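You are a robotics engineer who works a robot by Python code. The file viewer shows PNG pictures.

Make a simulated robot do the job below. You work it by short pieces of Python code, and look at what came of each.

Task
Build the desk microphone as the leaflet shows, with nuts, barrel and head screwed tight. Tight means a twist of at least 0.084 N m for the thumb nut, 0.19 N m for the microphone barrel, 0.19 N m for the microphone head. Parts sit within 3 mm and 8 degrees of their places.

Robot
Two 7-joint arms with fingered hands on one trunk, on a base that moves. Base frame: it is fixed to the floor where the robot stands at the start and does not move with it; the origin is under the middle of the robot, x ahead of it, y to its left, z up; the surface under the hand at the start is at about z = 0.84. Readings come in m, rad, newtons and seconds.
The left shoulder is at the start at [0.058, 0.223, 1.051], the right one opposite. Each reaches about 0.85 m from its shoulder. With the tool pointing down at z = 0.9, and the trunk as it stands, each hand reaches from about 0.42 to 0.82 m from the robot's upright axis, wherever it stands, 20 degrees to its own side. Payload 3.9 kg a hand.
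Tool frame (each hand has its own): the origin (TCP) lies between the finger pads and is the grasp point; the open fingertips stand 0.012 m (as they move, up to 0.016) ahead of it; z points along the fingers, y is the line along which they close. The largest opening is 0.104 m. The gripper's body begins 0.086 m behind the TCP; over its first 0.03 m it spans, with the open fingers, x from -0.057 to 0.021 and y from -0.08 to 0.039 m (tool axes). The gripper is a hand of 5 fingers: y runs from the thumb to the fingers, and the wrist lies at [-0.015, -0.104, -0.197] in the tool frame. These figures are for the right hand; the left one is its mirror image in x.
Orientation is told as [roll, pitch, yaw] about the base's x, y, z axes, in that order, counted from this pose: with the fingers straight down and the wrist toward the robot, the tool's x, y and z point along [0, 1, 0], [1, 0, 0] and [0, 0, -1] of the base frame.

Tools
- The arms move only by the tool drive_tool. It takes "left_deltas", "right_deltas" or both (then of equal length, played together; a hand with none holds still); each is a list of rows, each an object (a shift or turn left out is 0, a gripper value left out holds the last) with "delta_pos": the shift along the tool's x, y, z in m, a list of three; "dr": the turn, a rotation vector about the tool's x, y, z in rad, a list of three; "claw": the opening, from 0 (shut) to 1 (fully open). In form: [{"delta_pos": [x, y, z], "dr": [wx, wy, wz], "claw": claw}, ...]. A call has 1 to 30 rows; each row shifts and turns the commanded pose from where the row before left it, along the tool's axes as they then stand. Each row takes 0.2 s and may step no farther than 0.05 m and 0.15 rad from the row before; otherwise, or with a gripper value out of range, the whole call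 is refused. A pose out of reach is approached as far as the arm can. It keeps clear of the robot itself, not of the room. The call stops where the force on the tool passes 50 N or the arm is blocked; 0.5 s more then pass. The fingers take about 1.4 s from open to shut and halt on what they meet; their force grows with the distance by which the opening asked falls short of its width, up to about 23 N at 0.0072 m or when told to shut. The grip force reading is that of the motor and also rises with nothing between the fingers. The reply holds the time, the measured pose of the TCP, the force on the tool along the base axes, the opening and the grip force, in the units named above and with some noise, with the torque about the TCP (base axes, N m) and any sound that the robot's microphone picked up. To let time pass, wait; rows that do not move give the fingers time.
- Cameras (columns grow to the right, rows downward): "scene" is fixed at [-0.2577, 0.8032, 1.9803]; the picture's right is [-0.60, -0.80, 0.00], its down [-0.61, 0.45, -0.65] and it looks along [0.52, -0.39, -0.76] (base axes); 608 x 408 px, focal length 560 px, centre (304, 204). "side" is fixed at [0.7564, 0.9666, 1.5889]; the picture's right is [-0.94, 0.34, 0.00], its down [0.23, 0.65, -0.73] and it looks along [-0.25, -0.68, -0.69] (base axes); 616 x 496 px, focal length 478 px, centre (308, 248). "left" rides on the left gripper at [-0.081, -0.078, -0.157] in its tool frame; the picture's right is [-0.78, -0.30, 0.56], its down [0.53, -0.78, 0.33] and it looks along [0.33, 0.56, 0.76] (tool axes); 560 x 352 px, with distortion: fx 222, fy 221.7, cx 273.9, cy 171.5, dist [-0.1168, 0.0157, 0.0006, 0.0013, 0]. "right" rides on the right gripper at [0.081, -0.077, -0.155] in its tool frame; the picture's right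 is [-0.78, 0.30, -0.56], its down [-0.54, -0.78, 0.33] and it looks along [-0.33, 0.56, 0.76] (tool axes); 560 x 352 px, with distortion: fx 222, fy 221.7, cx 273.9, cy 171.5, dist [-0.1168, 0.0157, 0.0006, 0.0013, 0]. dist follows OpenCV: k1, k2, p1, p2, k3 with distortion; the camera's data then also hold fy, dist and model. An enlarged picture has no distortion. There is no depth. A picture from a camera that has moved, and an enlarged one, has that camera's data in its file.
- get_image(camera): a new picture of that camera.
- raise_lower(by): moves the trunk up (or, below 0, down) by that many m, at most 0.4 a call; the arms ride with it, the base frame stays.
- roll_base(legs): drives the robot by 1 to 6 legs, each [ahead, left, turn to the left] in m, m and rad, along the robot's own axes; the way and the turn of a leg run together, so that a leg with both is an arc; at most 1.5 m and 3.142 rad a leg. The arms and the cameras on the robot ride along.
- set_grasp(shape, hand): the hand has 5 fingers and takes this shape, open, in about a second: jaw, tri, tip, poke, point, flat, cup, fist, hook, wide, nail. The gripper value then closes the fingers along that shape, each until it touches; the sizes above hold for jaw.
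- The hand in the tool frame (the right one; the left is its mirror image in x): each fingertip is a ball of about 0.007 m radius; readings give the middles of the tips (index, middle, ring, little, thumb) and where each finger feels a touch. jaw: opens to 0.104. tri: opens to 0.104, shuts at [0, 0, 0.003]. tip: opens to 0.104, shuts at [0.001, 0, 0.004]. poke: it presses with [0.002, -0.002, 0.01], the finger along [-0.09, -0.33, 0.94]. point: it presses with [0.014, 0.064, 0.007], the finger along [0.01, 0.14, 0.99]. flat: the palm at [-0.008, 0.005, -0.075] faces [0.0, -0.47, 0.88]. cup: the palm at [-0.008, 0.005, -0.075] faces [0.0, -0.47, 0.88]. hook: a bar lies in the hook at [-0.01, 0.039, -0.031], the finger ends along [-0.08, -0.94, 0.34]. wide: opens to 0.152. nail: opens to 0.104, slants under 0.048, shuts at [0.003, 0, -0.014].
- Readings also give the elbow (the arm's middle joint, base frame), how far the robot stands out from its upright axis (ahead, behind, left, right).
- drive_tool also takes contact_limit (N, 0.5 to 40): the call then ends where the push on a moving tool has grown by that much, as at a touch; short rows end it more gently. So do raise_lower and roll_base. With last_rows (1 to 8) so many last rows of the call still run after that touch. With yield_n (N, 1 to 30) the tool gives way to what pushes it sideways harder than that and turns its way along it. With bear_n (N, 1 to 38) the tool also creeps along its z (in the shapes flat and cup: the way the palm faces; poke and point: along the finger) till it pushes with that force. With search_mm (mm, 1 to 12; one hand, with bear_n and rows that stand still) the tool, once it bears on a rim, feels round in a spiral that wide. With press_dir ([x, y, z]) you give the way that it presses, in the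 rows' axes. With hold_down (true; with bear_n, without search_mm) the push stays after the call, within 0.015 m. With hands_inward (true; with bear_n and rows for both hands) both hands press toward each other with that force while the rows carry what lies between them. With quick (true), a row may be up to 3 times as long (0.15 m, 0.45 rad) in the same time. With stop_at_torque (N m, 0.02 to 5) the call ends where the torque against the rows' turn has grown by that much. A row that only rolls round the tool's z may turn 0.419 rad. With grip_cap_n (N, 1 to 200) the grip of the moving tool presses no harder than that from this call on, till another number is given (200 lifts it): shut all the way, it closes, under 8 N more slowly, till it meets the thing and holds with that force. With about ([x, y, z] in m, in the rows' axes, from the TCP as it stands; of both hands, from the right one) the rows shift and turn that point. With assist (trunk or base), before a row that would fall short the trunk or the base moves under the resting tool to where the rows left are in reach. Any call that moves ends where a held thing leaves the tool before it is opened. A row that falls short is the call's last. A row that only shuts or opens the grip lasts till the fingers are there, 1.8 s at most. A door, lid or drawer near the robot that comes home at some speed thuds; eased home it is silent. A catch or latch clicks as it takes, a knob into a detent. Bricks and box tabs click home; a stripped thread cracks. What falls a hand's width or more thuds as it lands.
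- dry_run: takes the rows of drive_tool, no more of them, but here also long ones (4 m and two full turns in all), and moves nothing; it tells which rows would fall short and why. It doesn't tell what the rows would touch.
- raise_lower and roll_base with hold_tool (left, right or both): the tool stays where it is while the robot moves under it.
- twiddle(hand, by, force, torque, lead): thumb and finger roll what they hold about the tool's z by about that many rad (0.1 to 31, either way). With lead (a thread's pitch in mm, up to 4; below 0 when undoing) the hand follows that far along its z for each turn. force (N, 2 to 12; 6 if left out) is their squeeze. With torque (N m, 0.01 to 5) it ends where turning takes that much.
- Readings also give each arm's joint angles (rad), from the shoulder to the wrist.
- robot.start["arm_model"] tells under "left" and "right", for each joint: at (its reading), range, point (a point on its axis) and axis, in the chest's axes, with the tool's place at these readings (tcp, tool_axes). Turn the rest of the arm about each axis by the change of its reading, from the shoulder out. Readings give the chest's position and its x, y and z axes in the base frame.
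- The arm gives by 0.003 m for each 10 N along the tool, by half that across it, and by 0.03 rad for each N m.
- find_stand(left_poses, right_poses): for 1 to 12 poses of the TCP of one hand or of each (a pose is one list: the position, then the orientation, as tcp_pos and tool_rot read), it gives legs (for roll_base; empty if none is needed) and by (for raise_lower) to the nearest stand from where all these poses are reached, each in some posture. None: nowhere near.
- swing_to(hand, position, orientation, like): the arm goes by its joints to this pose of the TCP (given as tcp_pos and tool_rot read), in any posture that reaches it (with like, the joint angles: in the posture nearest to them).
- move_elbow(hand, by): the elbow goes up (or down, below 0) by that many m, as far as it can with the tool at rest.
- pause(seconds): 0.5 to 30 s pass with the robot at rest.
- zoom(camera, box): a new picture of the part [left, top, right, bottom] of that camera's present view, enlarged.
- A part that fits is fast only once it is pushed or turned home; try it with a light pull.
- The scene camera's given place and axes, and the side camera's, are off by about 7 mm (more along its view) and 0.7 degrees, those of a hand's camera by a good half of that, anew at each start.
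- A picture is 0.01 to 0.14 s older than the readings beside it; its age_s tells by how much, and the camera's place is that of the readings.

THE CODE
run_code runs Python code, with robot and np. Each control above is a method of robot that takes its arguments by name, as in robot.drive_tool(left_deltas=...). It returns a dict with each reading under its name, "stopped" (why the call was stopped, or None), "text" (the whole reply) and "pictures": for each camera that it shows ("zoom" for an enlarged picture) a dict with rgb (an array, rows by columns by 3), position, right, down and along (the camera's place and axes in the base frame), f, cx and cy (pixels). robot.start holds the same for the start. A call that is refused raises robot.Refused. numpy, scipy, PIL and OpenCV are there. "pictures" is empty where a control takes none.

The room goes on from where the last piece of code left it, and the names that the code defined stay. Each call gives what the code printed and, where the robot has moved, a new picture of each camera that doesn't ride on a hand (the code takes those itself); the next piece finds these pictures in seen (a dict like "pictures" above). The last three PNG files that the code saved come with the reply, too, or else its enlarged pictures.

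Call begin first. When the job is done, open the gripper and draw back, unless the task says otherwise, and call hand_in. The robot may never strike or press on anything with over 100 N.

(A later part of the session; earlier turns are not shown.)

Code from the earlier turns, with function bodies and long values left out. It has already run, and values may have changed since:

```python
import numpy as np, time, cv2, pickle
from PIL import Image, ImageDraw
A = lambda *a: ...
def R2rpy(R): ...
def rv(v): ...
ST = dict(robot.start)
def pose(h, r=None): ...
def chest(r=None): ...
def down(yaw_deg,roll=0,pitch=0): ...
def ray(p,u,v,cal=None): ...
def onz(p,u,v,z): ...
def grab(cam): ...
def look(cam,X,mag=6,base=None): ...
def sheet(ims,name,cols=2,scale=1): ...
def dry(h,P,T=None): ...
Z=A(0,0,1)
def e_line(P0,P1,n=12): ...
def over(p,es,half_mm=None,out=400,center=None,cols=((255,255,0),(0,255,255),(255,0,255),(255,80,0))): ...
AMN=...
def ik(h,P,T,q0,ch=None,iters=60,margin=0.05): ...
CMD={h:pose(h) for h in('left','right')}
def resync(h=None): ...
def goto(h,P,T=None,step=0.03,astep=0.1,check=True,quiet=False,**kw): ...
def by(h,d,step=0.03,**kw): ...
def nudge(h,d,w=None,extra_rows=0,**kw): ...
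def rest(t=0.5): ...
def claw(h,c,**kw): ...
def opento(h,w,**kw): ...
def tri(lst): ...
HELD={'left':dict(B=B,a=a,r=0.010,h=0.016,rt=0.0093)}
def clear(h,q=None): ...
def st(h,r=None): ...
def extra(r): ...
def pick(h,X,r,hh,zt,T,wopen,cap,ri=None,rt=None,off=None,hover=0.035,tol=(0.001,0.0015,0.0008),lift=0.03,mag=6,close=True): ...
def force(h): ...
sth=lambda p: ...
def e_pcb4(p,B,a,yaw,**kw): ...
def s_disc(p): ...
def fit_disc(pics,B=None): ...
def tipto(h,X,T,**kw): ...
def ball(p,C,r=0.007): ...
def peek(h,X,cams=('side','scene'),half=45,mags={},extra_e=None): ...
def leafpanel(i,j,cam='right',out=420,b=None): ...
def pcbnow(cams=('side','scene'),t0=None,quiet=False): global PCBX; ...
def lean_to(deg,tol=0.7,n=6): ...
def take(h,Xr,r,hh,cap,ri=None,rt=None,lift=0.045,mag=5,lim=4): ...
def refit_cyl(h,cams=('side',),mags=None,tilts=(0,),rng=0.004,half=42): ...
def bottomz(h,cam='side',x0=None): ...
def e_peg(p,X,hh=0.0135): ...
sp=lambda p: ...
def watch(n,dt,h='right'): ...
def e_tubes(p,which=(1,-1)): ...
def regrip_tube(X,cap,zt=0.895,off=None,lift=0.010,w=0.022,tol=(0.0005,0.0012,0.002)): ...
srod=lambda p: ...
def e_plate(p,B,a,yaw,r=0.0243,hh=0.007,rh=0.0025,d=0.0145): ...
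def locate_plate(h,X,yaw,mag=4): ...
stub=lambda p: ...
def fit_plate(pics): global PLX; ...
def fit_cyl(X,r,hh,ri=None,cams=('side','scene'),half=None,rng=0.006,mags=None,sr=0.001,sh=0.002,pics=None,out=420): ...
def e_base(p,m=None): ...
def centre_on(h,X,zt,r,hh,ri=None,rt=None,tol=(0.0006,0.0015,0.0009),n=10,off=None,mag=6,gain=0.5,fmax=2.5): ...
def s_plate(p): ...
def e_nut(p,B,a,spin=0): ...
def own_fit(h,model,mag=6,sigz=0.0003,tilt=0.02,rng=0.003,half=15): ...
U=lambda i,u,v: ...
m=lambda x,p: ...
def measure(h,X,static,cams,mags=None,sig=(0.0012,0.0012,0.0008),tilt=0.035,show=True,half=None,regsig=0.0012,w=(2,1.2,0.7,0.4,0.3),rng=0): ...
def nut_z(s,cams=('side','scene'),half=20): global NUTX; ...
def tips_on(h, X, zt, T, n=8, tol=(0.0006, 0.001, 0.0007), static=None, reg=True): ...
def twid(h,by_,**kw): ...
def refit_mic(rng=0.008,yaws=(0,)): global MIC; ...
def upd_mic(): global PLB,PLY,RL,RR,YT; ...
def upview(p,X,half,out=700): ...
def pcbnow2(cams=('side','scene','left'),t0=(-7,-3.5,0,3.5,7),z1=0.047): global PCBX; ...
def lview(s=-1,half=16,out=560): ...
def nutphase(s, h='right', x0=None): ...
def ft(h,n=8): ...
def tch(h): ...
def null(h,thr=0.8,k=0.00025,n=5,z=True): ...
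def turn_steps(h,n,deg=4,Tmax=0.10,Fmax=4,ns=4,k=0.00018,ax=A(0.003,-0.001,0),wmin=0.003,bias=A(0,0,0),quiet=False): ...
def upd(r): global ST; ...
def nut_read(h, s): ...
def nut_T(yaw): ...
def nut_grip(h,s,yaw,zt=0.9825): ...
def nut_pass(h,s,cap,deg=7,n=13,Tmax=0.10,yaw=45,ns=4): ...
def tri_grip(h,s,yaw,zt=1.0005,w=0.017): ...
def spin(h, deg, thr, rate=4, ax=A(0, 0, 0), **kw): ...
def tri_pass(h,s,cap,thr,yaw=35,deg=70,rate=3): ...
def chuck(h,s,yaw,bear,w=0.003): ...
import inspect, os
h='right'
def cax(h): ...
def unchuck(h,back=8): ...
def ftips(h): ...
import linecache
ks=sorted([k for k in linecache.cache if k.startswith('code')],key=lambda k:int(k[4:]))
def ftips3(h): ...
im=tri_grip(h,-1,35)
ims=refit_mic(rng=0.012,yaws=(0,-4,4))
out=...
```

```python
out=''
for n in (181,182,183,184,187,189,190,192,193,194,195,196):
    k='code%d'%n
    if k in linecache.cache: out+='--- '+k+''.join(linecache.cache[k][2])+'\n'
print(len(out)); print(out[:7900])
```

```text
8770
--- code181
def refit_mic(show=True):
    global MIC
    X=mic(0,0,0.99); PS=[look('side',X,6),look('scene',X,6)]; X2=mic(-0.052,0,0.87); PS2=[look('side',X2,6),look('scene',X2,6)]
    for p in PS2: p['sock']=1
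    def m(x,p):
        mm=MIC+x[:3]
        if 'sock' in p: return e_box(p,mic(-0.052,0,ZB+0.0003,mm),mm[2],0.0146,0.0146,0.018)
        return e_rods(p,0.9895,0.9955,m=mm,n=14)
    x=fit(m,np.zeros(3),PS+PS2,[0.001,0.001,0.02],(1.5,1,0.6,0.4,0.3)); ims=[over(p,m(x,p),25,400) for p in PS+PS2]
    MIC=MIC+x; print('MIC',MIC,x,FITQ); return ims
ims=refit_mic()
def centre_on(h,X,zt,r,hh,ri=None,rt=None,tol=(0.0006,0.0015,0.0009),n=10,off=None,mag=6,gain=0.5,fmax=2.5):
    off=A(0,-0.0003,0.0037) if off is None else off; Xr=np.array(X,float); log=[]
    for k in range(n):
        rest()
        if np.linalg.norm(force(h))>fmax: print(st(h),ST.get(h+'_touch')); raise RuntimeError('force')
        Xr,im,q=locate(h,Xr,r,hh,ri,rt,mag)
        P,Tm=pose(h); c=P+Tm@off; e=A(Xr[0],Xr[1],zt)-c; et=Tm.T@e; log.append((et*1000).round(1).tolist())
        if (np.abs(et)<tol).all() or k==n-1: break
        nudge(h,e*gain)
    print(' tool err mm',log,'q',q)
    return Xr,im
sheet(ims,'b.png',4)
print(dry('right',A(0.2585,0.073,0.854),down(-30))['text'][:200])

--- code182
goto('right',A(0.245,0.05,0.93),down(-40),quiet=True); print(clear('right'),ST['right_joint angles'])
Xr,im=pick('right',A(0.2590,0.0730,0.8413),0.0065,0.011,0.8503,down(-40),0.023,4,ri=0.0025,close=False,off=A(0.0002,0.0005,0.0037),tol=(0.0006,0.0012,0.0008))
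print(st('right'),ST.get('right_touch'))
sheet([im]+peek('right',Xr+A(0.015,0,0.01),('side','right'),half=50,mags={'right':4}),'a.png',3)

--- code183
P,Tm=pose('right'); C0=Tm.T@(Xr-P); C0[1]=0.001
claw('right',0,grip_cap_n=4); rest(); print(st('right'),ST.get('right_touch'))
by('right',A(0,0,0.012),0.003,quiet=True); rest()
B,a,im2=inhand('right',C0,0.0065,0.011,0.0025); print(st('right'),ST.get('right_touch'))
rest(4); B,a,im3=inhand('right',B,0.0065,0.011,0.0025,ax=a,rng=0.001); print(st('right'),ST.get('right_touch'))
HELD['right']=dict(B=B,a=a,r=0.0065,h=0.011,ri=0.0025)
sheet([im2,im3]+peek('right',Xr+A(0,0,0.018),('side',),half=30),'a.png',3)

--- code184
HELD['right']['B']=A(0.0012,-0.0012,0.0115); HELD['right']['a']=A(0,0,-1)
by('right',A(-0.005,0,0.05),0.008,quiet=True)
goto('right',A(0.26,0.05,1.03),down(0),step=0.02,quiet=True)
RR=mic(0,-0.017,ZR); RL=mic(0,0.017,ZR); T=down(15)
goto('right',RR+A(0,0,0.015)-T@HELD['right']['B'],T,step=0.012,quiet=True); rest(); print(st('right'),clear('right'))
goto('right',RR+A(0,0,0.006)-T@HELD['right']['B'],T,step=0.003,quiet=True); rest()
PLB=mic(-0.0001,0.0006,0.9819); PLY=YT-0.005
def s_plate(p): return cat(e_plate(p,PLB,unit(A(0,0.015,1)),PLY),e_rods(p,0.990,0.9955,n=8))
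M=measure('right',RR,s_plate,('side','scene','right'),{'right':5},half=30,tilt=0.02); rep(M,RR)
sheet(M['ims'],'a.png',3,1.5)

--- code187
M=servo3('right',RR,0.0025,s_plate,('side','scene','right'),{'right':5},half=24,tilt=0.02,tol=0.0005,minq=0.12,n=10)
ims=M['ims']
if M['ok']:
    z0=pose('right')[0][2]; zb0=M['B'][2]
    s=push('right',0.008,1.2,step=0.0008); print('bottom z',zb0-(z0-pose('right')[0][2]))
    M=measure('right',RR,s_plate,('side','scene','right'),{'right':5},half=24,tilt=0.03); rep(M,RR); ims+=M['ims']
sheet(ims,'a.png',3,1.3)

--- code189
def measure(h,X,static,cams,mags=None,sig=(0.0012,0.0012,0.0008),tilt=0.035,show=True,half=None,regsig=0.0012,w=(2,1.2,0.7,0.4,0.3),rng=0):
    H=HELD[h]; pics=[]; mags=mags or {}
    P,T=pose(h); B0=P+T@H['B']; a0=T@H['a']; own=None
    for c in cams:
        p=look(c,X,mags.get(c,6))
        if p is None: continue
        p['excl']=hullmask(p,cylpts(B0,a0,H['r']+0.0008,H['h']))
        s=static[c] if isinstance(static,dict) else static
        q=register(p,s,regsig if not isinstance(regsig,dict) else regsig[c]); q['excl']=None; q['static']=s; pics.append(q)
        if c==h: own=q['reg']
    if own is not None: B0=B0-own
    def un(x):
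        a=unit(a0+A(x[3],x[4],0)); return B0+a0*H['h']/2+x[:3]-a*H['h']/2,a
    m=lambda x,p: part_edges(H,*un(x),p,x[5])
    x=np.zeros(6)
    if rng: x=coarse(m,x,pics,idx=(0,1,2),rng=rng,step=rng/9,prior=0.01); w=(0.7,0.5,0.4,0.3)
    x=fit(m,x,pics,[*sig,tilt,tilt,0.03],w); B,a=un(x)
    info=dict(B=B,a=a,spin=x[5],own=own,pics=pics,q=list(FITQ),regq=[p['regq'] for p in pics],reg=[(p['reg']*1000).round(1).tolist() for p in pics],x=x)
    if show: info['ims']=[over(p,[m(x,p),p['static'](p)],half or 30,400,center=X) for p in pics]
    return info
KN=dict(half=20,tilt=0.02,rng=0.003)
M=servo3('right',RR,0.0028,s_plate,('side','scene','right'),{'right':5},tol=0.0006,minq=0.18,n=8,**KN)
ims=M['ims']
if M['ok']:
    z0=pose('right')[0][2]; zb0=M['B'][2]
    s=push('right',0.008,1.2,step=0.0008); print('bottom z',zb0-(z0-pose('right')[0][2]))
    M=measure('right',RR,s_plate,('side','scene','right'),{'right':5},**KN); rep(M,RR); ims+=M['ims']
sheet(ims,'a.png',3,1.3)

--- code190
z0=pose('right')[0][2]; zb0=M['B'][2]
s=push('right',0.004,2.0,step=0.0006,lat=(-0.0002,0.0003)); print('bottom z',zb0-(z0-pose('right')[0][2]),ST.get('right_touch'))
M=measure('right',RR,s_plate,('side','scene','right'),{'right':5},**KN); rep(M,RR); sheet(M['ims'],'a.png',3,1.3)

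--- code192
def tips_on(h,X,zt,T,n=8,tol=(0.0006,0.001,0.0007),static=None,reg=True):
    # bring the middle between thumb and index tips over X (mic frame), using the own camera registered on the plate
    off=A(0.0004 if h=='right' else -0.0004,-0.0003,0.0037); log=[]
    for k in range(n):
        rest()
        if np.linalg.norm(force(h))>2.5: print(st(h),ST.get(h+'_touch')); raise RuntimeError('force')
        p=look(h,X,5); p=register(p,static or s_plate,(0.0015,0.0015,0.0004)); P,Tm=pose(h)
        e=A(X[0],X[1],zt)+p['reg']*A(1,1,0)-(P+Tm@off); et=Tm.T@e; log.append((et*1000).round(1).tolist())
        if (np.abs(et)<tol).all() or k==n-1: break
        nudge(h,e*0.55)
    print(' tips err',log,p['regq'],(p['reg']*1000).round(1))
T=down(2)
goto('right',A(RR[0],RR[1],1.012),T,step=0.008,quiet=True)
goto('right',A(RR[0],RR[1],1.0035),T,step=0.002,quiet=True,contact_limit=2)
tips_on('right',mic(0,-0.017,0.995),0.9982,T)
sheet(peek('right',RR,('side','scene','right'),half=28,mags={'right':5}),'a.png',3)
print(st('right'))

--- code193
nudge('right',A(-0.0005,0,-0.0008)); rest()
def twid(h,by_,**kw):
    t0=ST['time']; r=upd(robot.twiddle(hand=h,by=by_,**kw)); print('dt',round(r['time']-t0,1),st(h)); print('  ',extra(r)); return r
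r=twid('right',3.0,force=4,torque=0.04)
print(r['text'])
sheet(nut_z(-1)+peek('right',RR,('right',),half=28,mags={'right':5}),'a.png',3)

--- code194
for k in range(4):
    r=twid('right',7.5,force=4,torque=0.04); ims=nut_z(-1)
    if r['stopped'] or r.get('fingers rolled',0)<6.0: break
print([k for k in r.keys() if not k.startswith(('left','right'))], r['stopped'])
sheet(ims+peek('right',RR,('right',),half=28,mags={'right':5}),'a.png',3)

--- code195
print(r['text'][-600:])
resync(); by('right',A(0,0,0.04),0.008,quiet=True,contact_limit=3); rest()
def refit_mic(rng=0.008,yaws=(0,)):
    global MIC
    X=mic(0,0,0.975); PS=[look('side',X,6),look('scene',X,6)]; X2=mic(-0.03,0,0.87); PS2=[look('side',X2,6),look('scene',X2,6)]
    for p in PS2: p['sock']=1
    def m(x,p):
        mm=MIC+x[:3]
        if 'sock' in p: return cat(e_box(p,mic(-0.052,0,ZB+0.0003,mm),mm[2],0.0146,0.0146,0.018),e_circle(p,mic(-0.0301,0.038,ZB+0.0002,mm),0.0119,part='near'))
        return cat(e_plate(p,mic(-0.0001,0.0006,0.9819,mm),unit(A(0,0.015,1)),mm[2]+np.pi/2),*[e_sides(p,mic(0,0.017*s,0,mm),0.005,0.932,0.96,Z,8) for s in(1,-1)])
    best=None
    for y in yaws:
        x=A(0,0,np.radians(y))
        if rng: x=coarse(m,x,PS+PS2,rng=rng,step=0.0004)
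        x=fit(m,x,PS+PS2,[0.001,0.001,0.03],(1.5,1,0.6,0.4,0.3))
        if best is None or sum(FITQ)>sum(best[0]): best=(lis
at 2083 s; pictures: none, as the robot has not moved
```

```python
resync(); print(st('left'),ST['robot x, y, heading'],[ (k,ST[k]) for k in ST if 'stand' in k or 'out' in k])
goto('right',A(0.33,0.0,1.10),down(10),step=0.02,quiet=True)
by('left',A(0,0.03,0.06),0.015,quiet=True,contact_limit=4)
by('left',A(-0.03,0.06,0.06),0.02,quiet=True)
Xb,Yb,_=ST['robot x, y, heading']
print(dry('left',A(Xb+0.36,Yb+0.42,1.12),down(10))['text'].split('\n')[0])
N2=A(0.8395,0.3948,0.8413)
for hh in ('right','left'):
  for yaw in (0,30,-30):
    for pit in (0,-15):
        T=down(yaw,0,pit); ps=[list(N2+Z*0.013)+list(R2rpy(T)),list(N2+Z*0.08)+list(R2rpy(T))]
        r=robot.find_stand(**{hh+'_poses':[[float(a) for a in p] for p in ps]}); print(hh,yaw,pit,r.get('legs'),r.get('by'))
print(st('left'),st('right'))
```

```text
l p=[0.4009 0.2014 0.9829] rpy=[  0.1 -59.8  -0.3] F=[ 0.1 -0.2 -0. ] T=[-0.01, 0.0, 0.03] w=0.0369 g=0.1 [-0.1967, 0.0719, 0.005] [('stands out', [0.617, 0.424, 0.501, 0.426])]
every row is in reach
right 0 0 [[0.225, 0.3, 0.0], [0.0, 0.0, 1.047]] 0.0
right 0 -15 [[0.3, 0.3, 0.0], [0.0, 0.0, 0.262]] 0.0
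right 30 0 [[0.225, 0.3, 0.0], [0.0, 0.0, 1.047]] 0.0
right 30 -15 [[0.3, 0.15, 0.0], [0.0, 0.0, 0.524]] 0.0
right -30 0 [[0.225, 0.375, 0.0], [0.0, 0.0, 1.047]] 0.0
right -30 -15 [[0.225, 0.225, 0.0], [0.0, 0.0, 1.047]] 0.0
left 0 0 [[0.3, 0.0, 0.0], [0.0, 0.0, -0.524]] 0.0
left 0 -15 [[0.3, 0.0, 0.0], [0.0, 0.0, -0.262]] 0.0
left 30 0 [[0.3, 0.0, 0.0], [0.0, 0.0, -0.524]] 0.0
left 30 -15 [[0.3, 0.0, 0.0], [0.0, 0.0, -0.262]] 0.0
left -30 0 [[0.3, 0.225, 0.0], [0.0, 0.0, -1.047]] 0.2
left -30 -15 [[0.3, 0.15, 0.0], [0.0, 0.0, -0.262]] 0.0
l p=[0.3707 0.2909 1.1044] rpy=[  0.1 -59.8  -0.3] F=[ 0.2  0.2 -0.7] T=[-0.01, -0.01, 0.01] w=0.0369 g=0.1 r p=[0.3282 0.0006 1.1012] rpy=[-0.1 -0.1 10.3] F=[0.5 0.5 0. ] T=[0.01, 0.02, 0.01] w=0.0149 g=0.0
at 2090 s; pictures: scene, side
```

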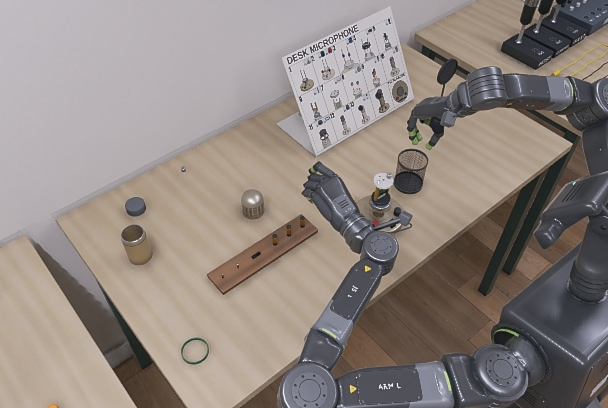

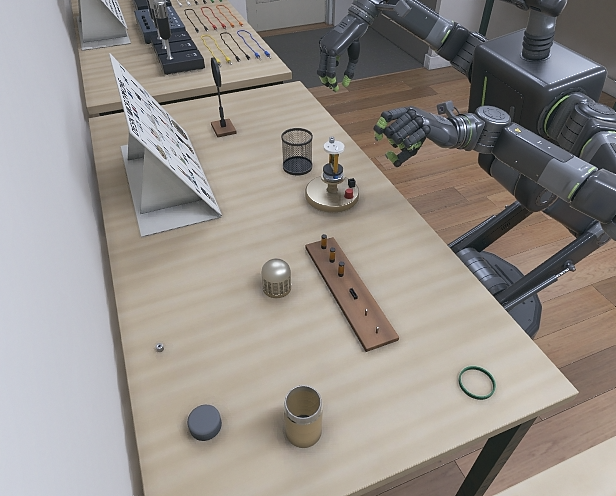

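```python
goto('left',A(Xb+0.33,Yb+0.42,1.12),down(10),quiet=True)
cp,cR=chest(); print(cp,cR.round(3), ST['stands out'], robot.start.get('stands out'))
B=A(*ST['robot x, y, heading']); rel=rv(A(0,0,-B[2]))@(cp-A(B[0],B[1],0)); Rrel=rv(A(0,0,-B[2]))@cR; print(rel)
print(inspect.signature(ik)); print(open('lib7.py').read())
p1=grab('side'); p2=grab('scene')
a=Image.fromarray(p1['rgb']).crop((420,0,616,330)).resize((588,990)); b=Image.fromarray(p2['rgb']).crop((420,120,608,408)).resize((564,864))
sheet([a,b],'a.png')
```

```text
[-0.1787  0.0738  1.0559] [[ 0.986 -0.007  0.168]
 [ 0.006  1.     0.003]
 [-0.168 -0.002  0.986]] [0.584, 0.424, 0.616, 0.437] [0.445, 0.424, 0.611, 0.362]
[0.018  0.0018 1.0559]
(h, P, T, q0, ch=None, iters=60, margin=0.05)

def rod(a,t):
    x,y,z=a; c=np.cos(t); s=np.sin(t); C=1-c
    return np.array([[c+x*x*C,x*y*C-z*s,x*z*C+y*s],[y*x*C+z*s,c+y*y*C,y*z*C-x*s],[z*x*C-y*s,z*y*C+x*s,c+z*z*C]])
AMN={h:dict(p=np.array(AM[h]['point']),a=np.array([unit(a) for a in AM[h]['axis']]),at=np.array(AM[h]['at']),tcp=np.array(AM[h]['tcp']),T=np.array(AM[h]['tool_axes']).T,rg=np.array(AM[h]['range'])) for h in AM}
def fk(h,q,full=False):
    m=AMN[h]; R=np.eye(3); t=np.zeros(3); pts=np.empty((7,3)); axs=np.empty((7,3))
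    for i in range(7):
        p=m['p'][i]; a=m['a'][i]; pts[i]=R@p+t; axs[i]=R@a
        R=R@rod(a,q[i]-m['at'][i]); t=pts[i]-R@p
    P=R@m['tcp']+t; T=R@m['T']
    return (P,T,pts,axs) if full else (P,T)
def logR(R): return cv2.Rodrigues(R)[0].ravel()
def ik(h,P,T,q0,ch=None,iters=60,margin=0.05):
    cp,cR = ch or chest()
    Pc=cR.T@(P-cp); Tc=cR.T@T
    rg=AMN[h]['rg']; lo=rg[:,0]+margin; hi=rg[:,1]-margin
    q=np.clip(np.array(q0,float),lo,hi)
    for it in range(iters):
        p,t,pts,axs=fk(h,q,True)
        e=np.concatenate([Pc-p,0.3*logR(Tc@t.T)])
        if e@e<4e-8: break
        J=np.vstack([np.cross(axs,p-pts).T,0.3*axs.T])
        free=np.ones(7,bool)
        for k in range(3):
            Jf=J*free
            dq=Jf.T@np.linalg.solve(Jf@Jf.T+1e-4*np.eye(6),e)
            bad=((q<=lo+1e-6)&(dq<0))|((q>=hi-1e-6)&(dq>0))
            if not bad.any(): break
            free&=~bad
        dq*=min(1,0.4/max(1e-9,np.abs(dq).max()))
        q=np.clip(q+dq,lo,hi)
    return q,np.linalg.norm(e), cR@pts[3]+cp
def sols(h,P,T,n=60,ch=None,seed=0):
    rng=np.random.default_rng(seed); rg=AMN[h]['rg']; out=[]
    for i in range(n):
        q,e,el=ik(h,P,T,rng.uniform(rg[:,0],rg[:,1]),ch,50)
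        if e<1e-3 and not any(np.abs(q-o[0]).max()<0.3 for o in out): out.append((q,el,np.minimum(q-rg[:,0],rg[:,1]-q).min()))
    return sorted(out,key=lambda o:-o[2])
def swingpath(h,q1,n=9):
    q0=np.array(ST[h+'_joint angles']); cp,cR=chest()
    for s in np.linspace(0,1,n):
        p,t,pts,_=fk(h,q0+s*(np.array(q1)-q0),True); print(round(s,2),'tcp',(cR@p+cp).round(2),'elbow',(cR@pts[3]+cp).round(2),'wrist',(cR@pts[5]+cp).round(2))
at 2093 s; pictures: scene, side, a.png
```

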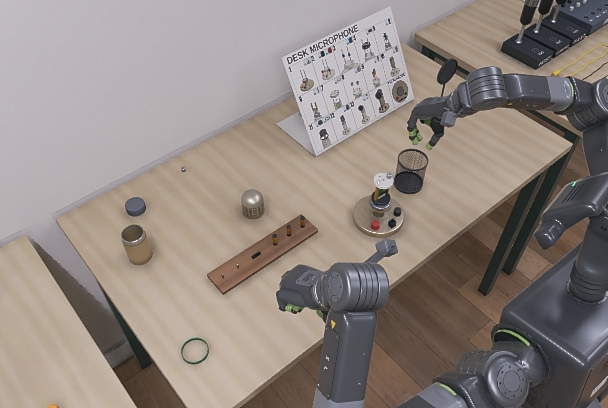

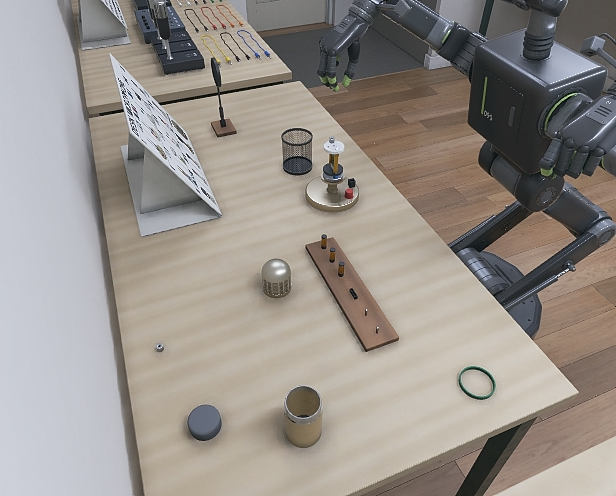

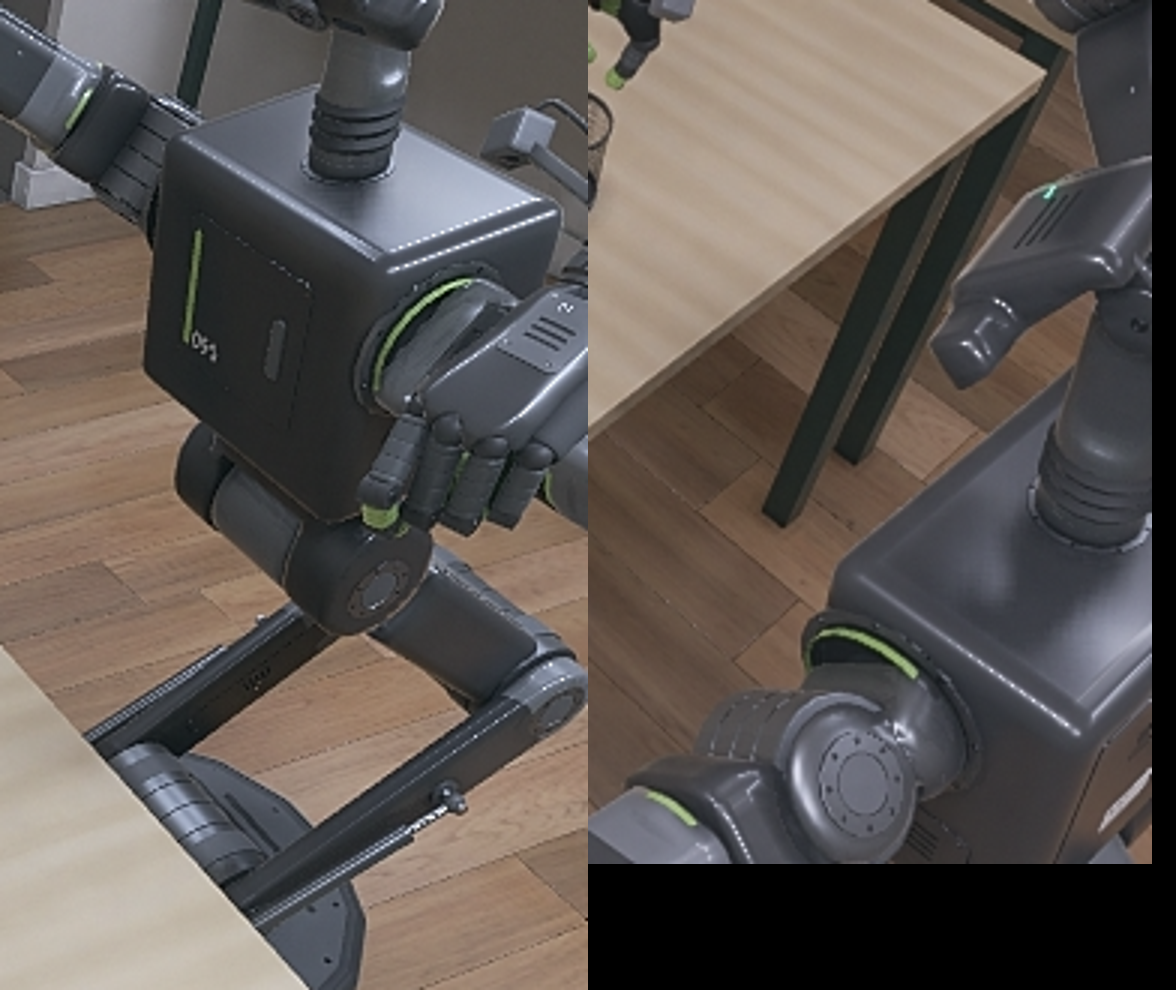

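```python
Xc,e=tri([(p1,548.3,85),(p2,502.3,310.7)]); print('front top corner rel',Xc-A(B[0],B[1],0),e)
def ony(p,u,v,y):
    o,d=ray(p,u,v); return o+d*(y-o[1])/d[1]
for nm,uv in dict(frontbottom=(530,175),waist=(546,196),waistfront=(520,193),knee=(606,233)).items(): print(nm,ony(p1,*uv,Xc[1]-(0.0 if nm=='frontbottom' else 0.03))-A(B[0],B[1],0))
print('base rim',[ (onz(p1,u,v,0.17)-A(B[0],B[1],0)).round(3) for u,v in((540,305),(515,267),(535,328))])
def chest_at(x,y,hd): R=rv(A(0,0,hd)); return (A(x,y,0)+R@rel,R@Rrel)
def reach(hh,P,T,x,y,hd):
    ch=chest_at(x,y,hd); q,e,el=ik(hh,P,T,ST[hh+'_joint angles'],ch,150); rg=AMN[hh]['rg']
    return round(e*1000,1),round(np.minimum(q-rg[:,0],rg[:,1]-q).min(),2),round(q[3],2)
for x in (0.0,0.03,0.06):
    for y,hd in((0.55,0),(0.45,0.3),(0.38,0.6),(0.3,0.9)):
        print('R',x,y,hd,[reach('right',N2+Z*0.013,down(yw),x,y,hd) for yw in(-15,0,20)])
    for y,hd in((0.17,0),(0.2,-0.3),(0.25,-0.6)):
        print('L',x,y,hd,[reach('left',N2+Z*0.013,down(yw),x,y,hd) for yw in(-15,0,20)])
```

```text
front top corner rel [0.1206 0.142  1.1235] [7.7 7.7]
frontbottom [0.0812 0.142  0.8856]
waist [-0.0446  0.112   0.7647]
waistfront [0.0572 0.112  0.8012]
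knee [-0.3953  0.112   0.5184]
base rim [array([-0.281,  0.096,  0.17 ]), array([-0.319, -0.104,  0.17 ]), array([-0.192,  0.179,  0.17 ])]
R 0.0 0.55 0 [(np.float64(60.5), np.float64(0.45), np.float64(0.48)), (np.float64(69.1), np.float64(0.05), np.float64(0.08)), (np.float64(96.6), np.float64(0.05), np.float64(0.53))]
R 0.0 0.45 0.3 [(np.float64(1.4), np.float64(0.09), np.float64(0.13)), (np.float64(0.0), np.float64(0.32), np.float64(0.36)), (np.float64(24.5), np.float64(0.05), np.float64(0.59))]
R 0.0 0.38 0.6 [(np.float64(0.1), np.float64(0.78), np.float64(0.86)), (np.float64(0.0), np.float64(0.74), np.float64(0.92)), (np.float64(0.0), np.float64(0.26), np.float64(0.9))]
R 0.0 0.3 0.9 [(np.float64(0.0), np.float64(0.7), np.float64(1.08)), (np.float64(0.0), np.float64(0.74), np.float64(1.14)), (np.float64(0.0), np.float64(0.47), np.float64(1.13))]
L 0.0 0.17 0 [(np.float64(67.4), np.float64(0.45), np.float64(0.48)), (np.float64(59.2), np.float64(0.45), np.float64(0.48)), (np.float64(57.9), np.float64(0.45), np.float64(0.48))]
L 0.0 0.2 -0.3 [(np.float64(0.2), np.float64(0.4), np.float64(0.44)), (np.float64(0.0), np.float64(0.55), np.float64(0.58)), (np.float64(0.0), np.float64(0.52), np.float64(0.56))]
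L 0.0 0.25 -0.6 [(np.float64(0.0), np.float64(0.95), np.float64(1.01)), (np.float64(0.0), np.float64(0.94), np.float64(1.07)), (np.float64(0.1), np.float64(0.8), np.float64(1.06))]
R 0.03 0.55 0 [(np.float64(27.1), np.float64(0.43), np.float64(0.48)), (np.float64(30.5), np.float64(0.27), np.float64(0.48)), (np.float64(79.9), np.float64(0.05), np.float64(0.61))]
R 0.03 0.45 0.3 [(np.float64(0.0), np.float64(0.68), np.float64(0.72)), (np.float64(0.0), np.float64(0.61), np.float64(0.78)), (np.float64(0.0), np.float64(0.09), np.float64(0.73))]
R 0.03 0.38 0.6 [(np.float64(0.0), np.float64(0.75), np.float64(1.08)), (np.float64(0.0), np.float64(0.8), np.float64(1.13)), (np.float64(0.0), np.float64(0.41), np.float64(1.12))]
R 0.03 0.3 0.9 [(np.float64(0.1), np.float64(0.67), np.float64(1.25)), (np.float64(0.1), np.float64(0.73), np.float64(1.31)), (np.float64(0.1), np.float64(0.59), np.float64(1.31))]
L 0.03 0.17 0 [(np.float64(33.3), np.float64(0.45), np.float64(0.48)), (np.float64(28.5), np.float64(0.43), np.float64(0.47)), (np.float64(24.4), np.float64(0.45), np.float64(0.48))]
L 0.03 0.2 -0.3 [(np.float64(0.0), np.float64(0.79), np.float64(0.82)), (np.float64(0.0), np.float64(0.86), np.float64(0.9)), (np.float64(0.0), np.float64(0.84), np.float64(0.88))]
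L 0.03 0.25 -0.6 [(np.float64(0.0), np.float64(0.93), np.float64(1.21)), (np.float64(0.0), np.float64(0.92), np.float64(1.26)), (np.float64(0.0), np.float64(0.75), np.float64(1.25))]
R 0.06 0.55 0 [(np.float64(0.0), np.float64(0.42), np.float64(0.46)), (np.float64(0.1), np.float64(0.29), np.float64(0.51)), (np.float64(53.9), np.float64(0.05), np.float64(0.7))]
R 0.06 0.45 0.3 [(np.float64(0.0), np.float64(0.79), np.float64(0.98)), (np.float64(0.1), np.float64(0.76), np.float64(1.03)), (np.float64(0.0), np.float64(0.27), np.float64(0.99))]
R 0.06 0.38 0.6 [(np.float64(0.0), np.float64(0.71), np.float64(1.26)), (np.float64(0.0), np.float64(0.78), np.float64(1.31)), (np.float64(0.0), np.float64(0.54), np.float64(1.3))]
R 0.06 0.3 0.9 [(np.float64(0.0), np.float64(0.61), np.float64(1.41)), (np.float64(0.0), np.float64(0.72), np.float64(1.46)), (np.float64(0.1), np.float64(0.69), np.float64(1.46))]
L 0.06 0.17 0 [(np.float64(0.1), np.float64(0.32), np.float64(0.35)), (np.float64(0.1), np.float64(0.49), np.float64(0.53)), (np.float64(0.1), np.float64(0.47), np.float64(0.51))]
L 0.06 0.2 -0.3 [(np.float64(0.0), np.float64(1.0), np.float64(1.06)), (np.float64(0.1), np.float64(0.97), np.float64(1.12)), (np.float64(0.1), np.float64(0.79), np.float64(1.11))]
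L 0.06 0.25 -0.6 [(np.float64(0.0), np.float64(0.91), np.float64(1.38)), (np.float64(0.2), np.float64(0.91), np.float64(1.43)), (np.float64(0.0), np.float64(0.7), np.float64(1.42))]
at 2093 s; pictures: none, as the robot has not moved
```

```python
def roll3(legs_world):
    # legs_world: list of (x,y,heading) stands, each reached by one straight leg or one turn
    X,Y,H=ST['robot x, y, heading']; legs=[]
    for x,y,hd in legs_world:
        c,s=np.cos(H),np.sin(H); x=X if x is None else x; y=Y if y is None else y; hd=H if hd is None else hd
        if np.hypot(x-X,y-Y)>0.004: legs.append([float(c*(x-X)+s*(y-Y)),float(-s*(x-X)+c*(y-Y)),0.0])
        if abs(hd-H)>0.005: legs.append([0.0,0.0,float(hd-H)])
        X,Y,H=x,y,hd
    r=upd(robot.roll_base(legs=legs)); s=r['stopped']; rest(1.0); resync(); print('base',ST['robot x, y, heading'],s,extra(r))
print(ST['right_elbow'],ST['left_elbow'])
roll3([(None,0.36,0.65),(-0.01,0.36,None)])
print(st('right'),ST['right_elbow'],clear('right')); print(st('left'))
print(dry('right',N2+Z*0.06,down(0))['text'].split('\n')[0])
```

```text
[0.115, -0.2972, 1.2004] [-0.1102, 0.6213, 1.0828]
base [-0.0082, 0.3665, 0.644] None 
r p=[0.4582 0.623  1.1009] rpy=[-0.2 -0.1 46.6] F=[ 0.1  0.  -0.1] T=[0.0, 0.0, 0.02] w=0.0149 g=0.1 [0.46, 0.2537, 1.2008] mic 140mm
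l p=[0.0075 0.9022 1.1209] rpy=[-0.1 -0.2 46.1] F=[ 0.3 -0.1  0.3] T=[-0.02, 0.0, 0.0] w=0.0369 g=0.1
every row is in reach
at 2100 s; pictures: scene, side
```

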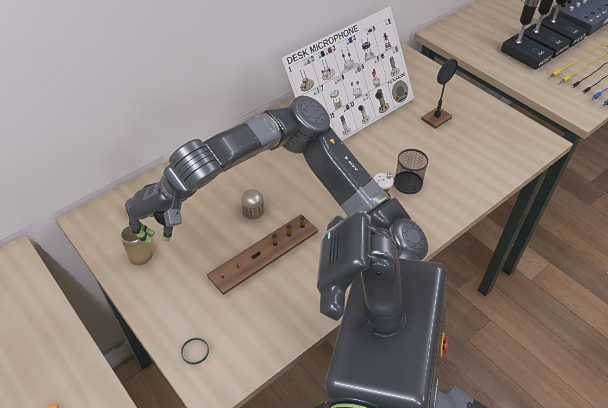

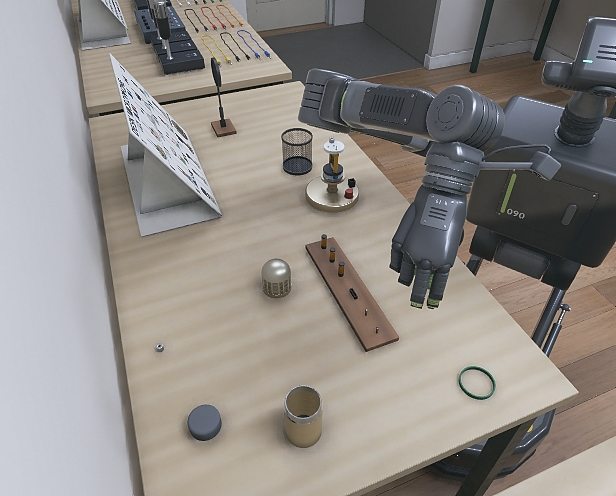

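```python
p=look('side',N2+A(0.04,0,0),3); p_=look('scene',N2+A(0.04,0,0),3)
def marks(p):
    return [e_line(A(x,0.30,z),A(x,0.50,z),20) for x,z in((0.90,0.841),(0.92,0.841),(0.94,0.841))]
ims=[over(q,marks(q),110,600,center=N2+A(0.04,0,0)) for q in(p,p_)]
Xn,im,q=None,None,None
print(dry('right',N2+Z*0.013,down(-25))['text'].split('\n')[0])
goto('right',A(0.76,0.40,1.0),down(-20),quiet=True); print(st('right'),ST['right_elbow'],clear('right'))
sheet(ims,'a.png')
```

```text
(X, r, hh, ri=None, cams=('side', 'scene'), half=None, rng=0.006, mags=None, sr=0.001, sh=0.002, pics=None, out=420)
every row is in reach
r p=[0.7594 0.3976 0.9989] rpy=[  0.1   0.2 -20.1] F=[1.  0.7 0. ] T=[-0.01, -0.03, 0.0] w=0.0149 g=0.0 [0.4844, 0.1754, 1.1364] mic 86mm
at 2103 s; pictures: scene, side, a.png
```

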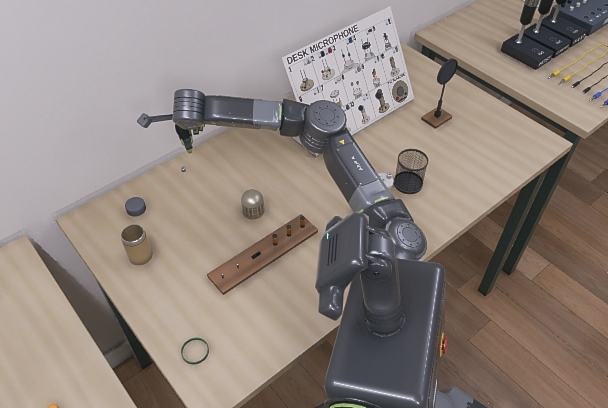

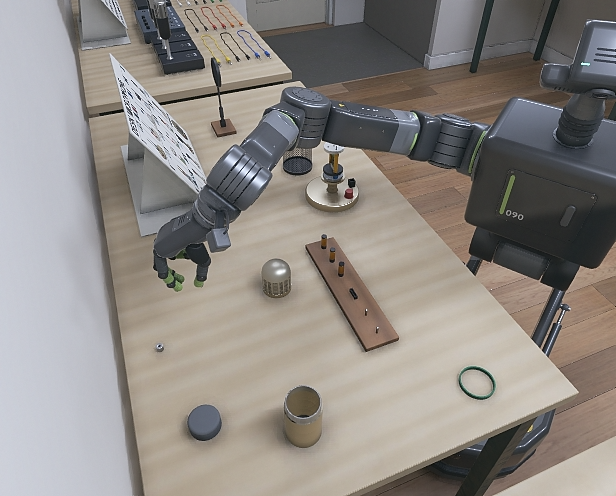

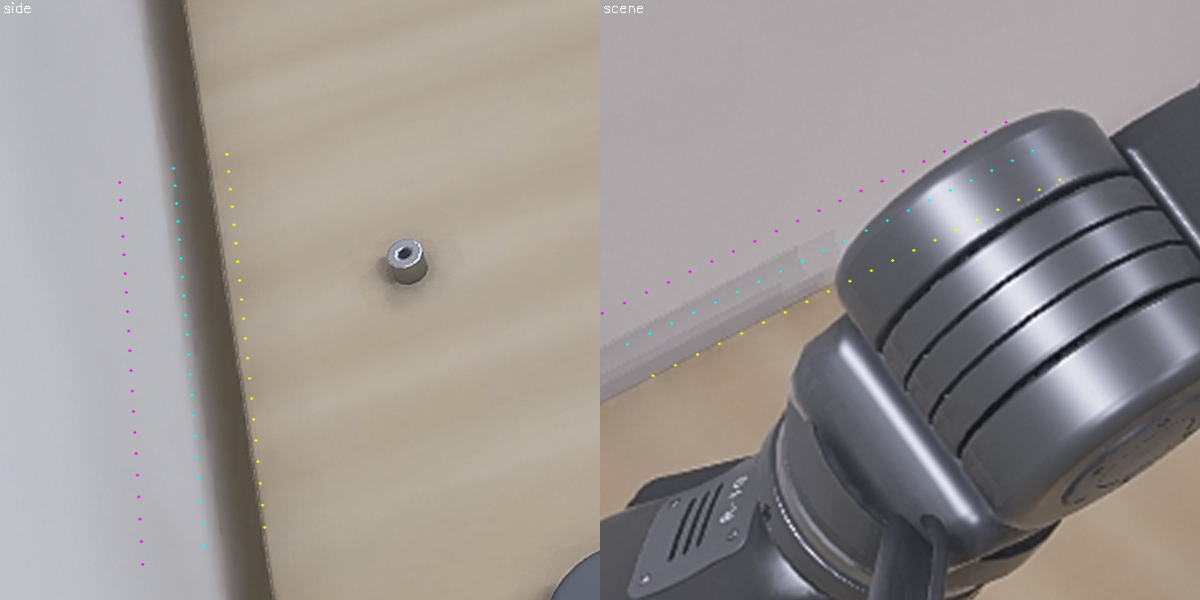

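```python
T=down(-12); opento('right',0.023)
goto('right',A(0.835,0.395,0.94),T,step=0.015,quiet=True); print(st('right'),ST['right_elbow'],clear('right'))
q,e,el=ik('right',N2+Z*0.013,T,ST['right_joint angles']); print(e,el,clear('right',q))
```

```text
r p=[0.8351 0.3944 0.9411] rpy=[ -0.1   0.1 -12. ] F=[-0.4 -0.5  0.4] T=[-0.03, 0.01, 0.0] w=0.0209 g=0.1 [0.4914, 0.2161, 1.1064] mic 91mm
5.567738517940331e-06 [0.4987 0.2115 1.066 ] mic 79mm
at 2106 s; pictures: scene, side
```

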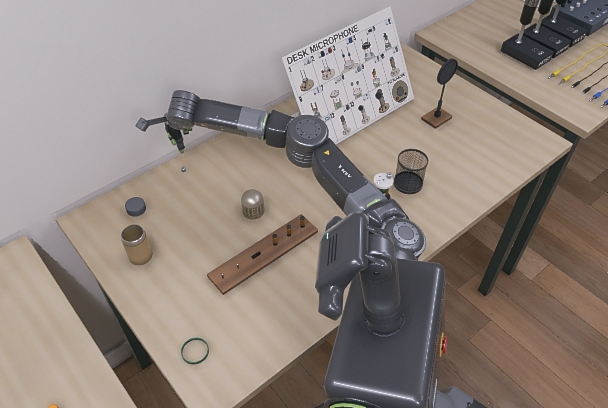

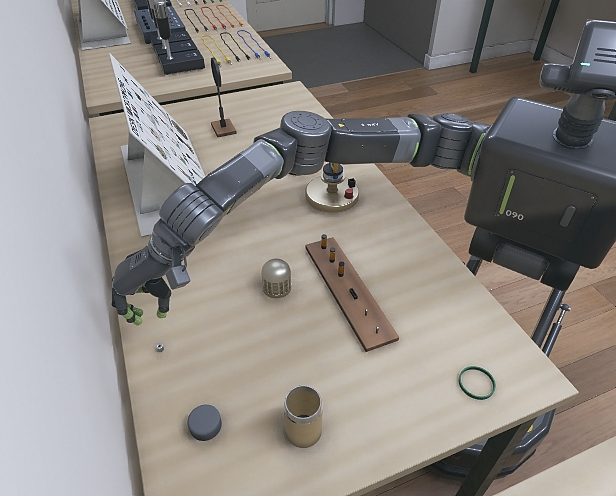

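```python
Xr,im=pick('right',N2,0.0065,0.011,0.8503,T,0.024,4,ri=0.0025,close=False,off=A(0.0002,0.0005,0.0037),tol=(0.0006,0.0012,0.0008))
print(st('right'),tch('right'),clear('right'))
sheet([im]+peek('right',Xr+A(0.0,0,0.01),('side','right'),half=40,mags={'right':4}),'a.png',3)
```

```text
seen [0.839  0.3961 0.8413] 0.58 mic 83mm
 tool err mm [[-2.1, 0.6, 2.7], [-0.3, -0.7, 0.8], [-0.2, -0.8, 0.8]] q 0.62
r p=[0.8382 0.3949 0.8548] rpy=[ -0.1   0.  -12. ] F=[-0.1 -0.   0. ] T=[-0.03, -0.01, -0.02] w=0.0219 g=0.1 [None, None, None, None, None] mic 81mm
at 2112 s; pictures: scene, side, a.png
```

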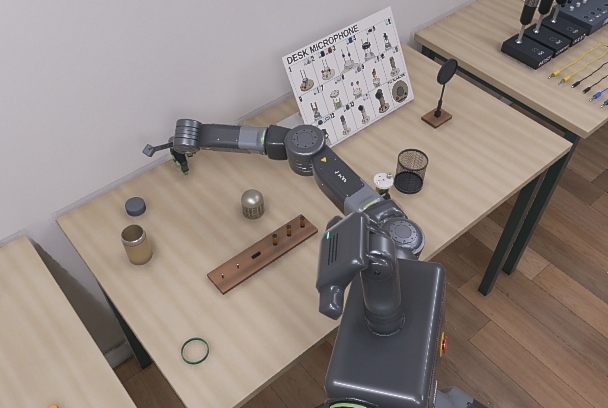

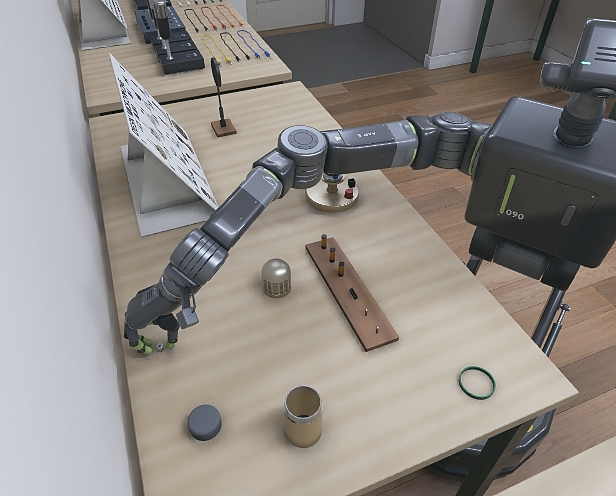

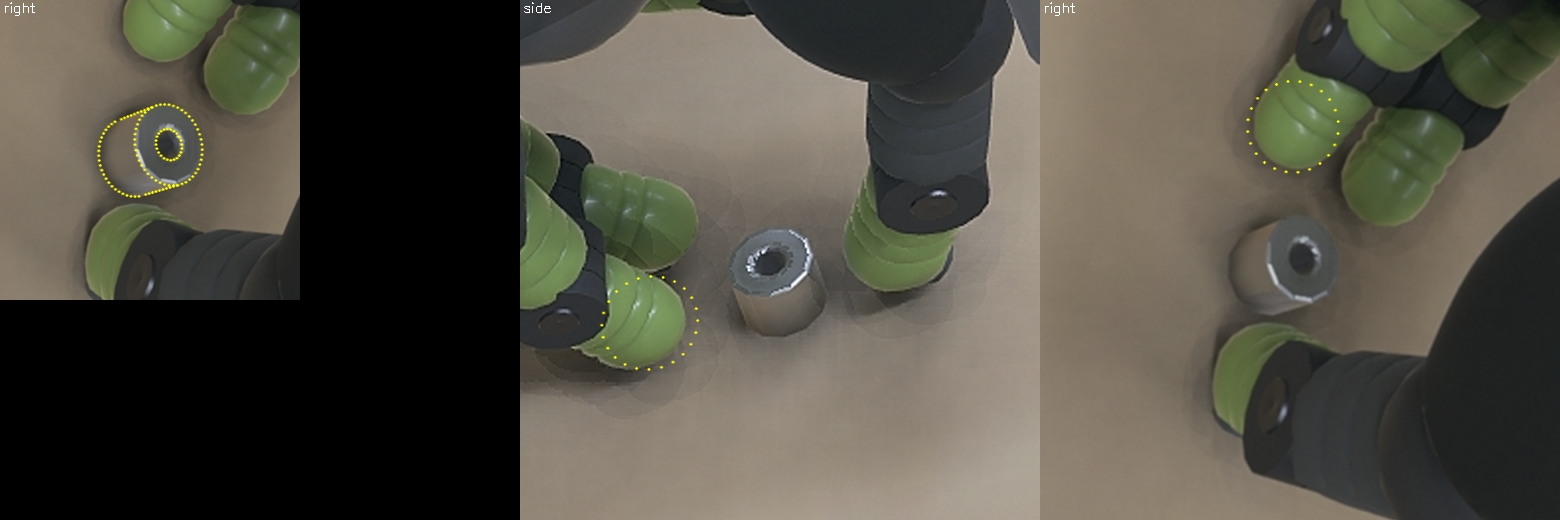

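```python
h='right'
nudge(h,A(0,0,-0.0009)); rest(); print(st(h),tch(h))
P,Tm=pose(h); C0=Tm.T@(Xr-P); C0[1]=0.001
claw(h,0,grip_cap_n=4); rest(); print(st(h),tch(h),ftips3(h))
by(h,A(0,0,0.012),0.003,quiet=True); rest()
HELD[h]=dict(B=C0,a=A(0,0,-1),r=0.0065,h=0.011,model=e_nut)
im=own_fit(h,e_nut); print(st(h),tch(h))
sheet([im]+peek(h,Xr+A(0,0,0.018),('side',),half=30),'a.png',3)
```

```text
r p=[0.8379 0.3946 0.8539] rpy=[ -0.1   0.  -12. ] F=[-0.1  0.3 -0.2] T=[0.03, 0.0, 0.03] w=0.0219 g=0.2 [None, None, None, None, None]
r p=[0.8379 0.3947 0.8541] rpy=[ -0.1   0.  -12. ] F=[-0.  -0.4  0.4] T=[-0.02, -0.02, 0.0] w=0.0011 g=3.0 [[5.3, 3.8, 5.4], [-4.4, 5.6, 4.7], None, None, [-0.7, -5.4, 3.6]] [  9.3   7.5   4.6  -8.6   9.    3.2  -0.9 -11.8   3.4]
 own: B [ 1.27  1.03 12.56] [0.4 0.3] [0.28]
r p=[0.8375 0.3942 0.8647] rpy=[ -0.1   0.  -12. ] F=[-0.1  0.1  0.2] T=[0.01, 0.01, 0.02] w=0.0019 g=2.6 [[5.0, 4.5, 5.5], [-5.2, 4.8, 4.3], None, None, [-0.7, -4.8, 2.6]]
at 2117 s; pictures: scene, side, a.png
```

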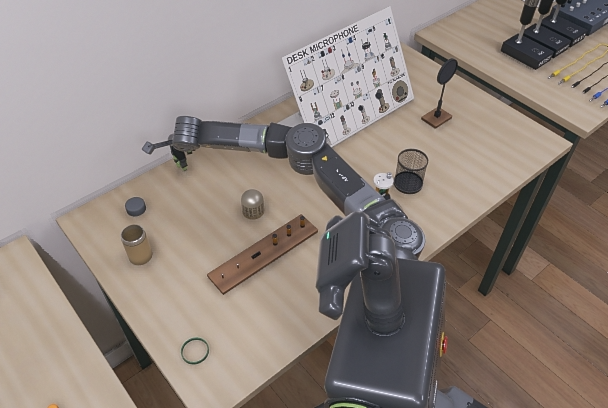

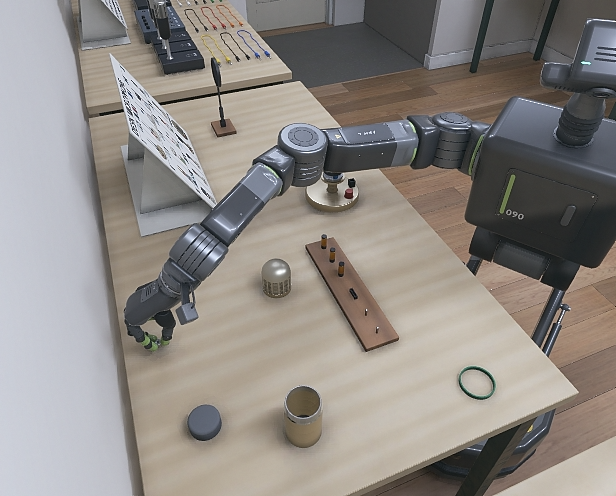

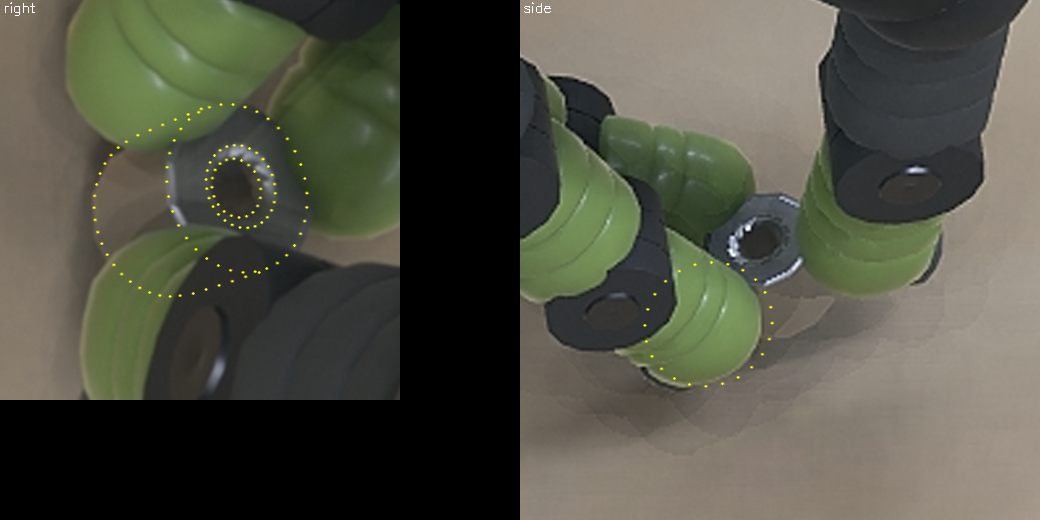

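```python
by(h,A(-0.02,0,0.08),0.012,quiet=True)
goto(h,A(0.47,0.55,1.09),down(20),step=0.02,astep=0.06,quiet=True); print(st(h),tch(h),ST['right_elbow'],clear(h))
roll3([(-0.18,0.36,None),(None,None,0.0),(-0.18,0.085,None)])
print(st(h),tch(h))
ims=refit_mic(rng=0.003); im=own_fit(h,e_nut,rng=0.0015)
sheet(ims[:2]+[im],'a.png',3)
```

```text
r p=[0.4705 0.5514 1.0929] rpy=[-0.5  0.3 19.9] F=[-0.3 -0.8 -0.1] T=[0.01, 0.0, -0.01] w=0.0028 g=2.6 [[5.1, 4.2, 3.6], [-4.7, 4.6, 3.5], None, None, [0.2, -4.9, 2.4]] [0.4533, 0.2186, 1.2082] mic 130mm
base [-0.1888, 0.0892, -0.027] None 
r p=[ 0.3004 -0.0664  1.0929] rpy=[ -0.2  -0.1 -17.9] F=[-0.1 -0.3  0.1] T=[0.0, -0.02, -0.01] w=0.0023 g=3.4 [[5.2, 3.7, 4.0], [-6.9, 4.6, 3.8], None, None, [0.2, -4.7, 3.1]]
MIC [ 0.3677  0.0723 -0.034 ] moved [-0.1  0. ] 0.0 [0.4, 0.68, 0.47, 0.77]
 own: B [ 2.11  2.66 12.51] [0.4 1.1] [0.29]
at 2131 s; pictures: scene, side, a.png
```

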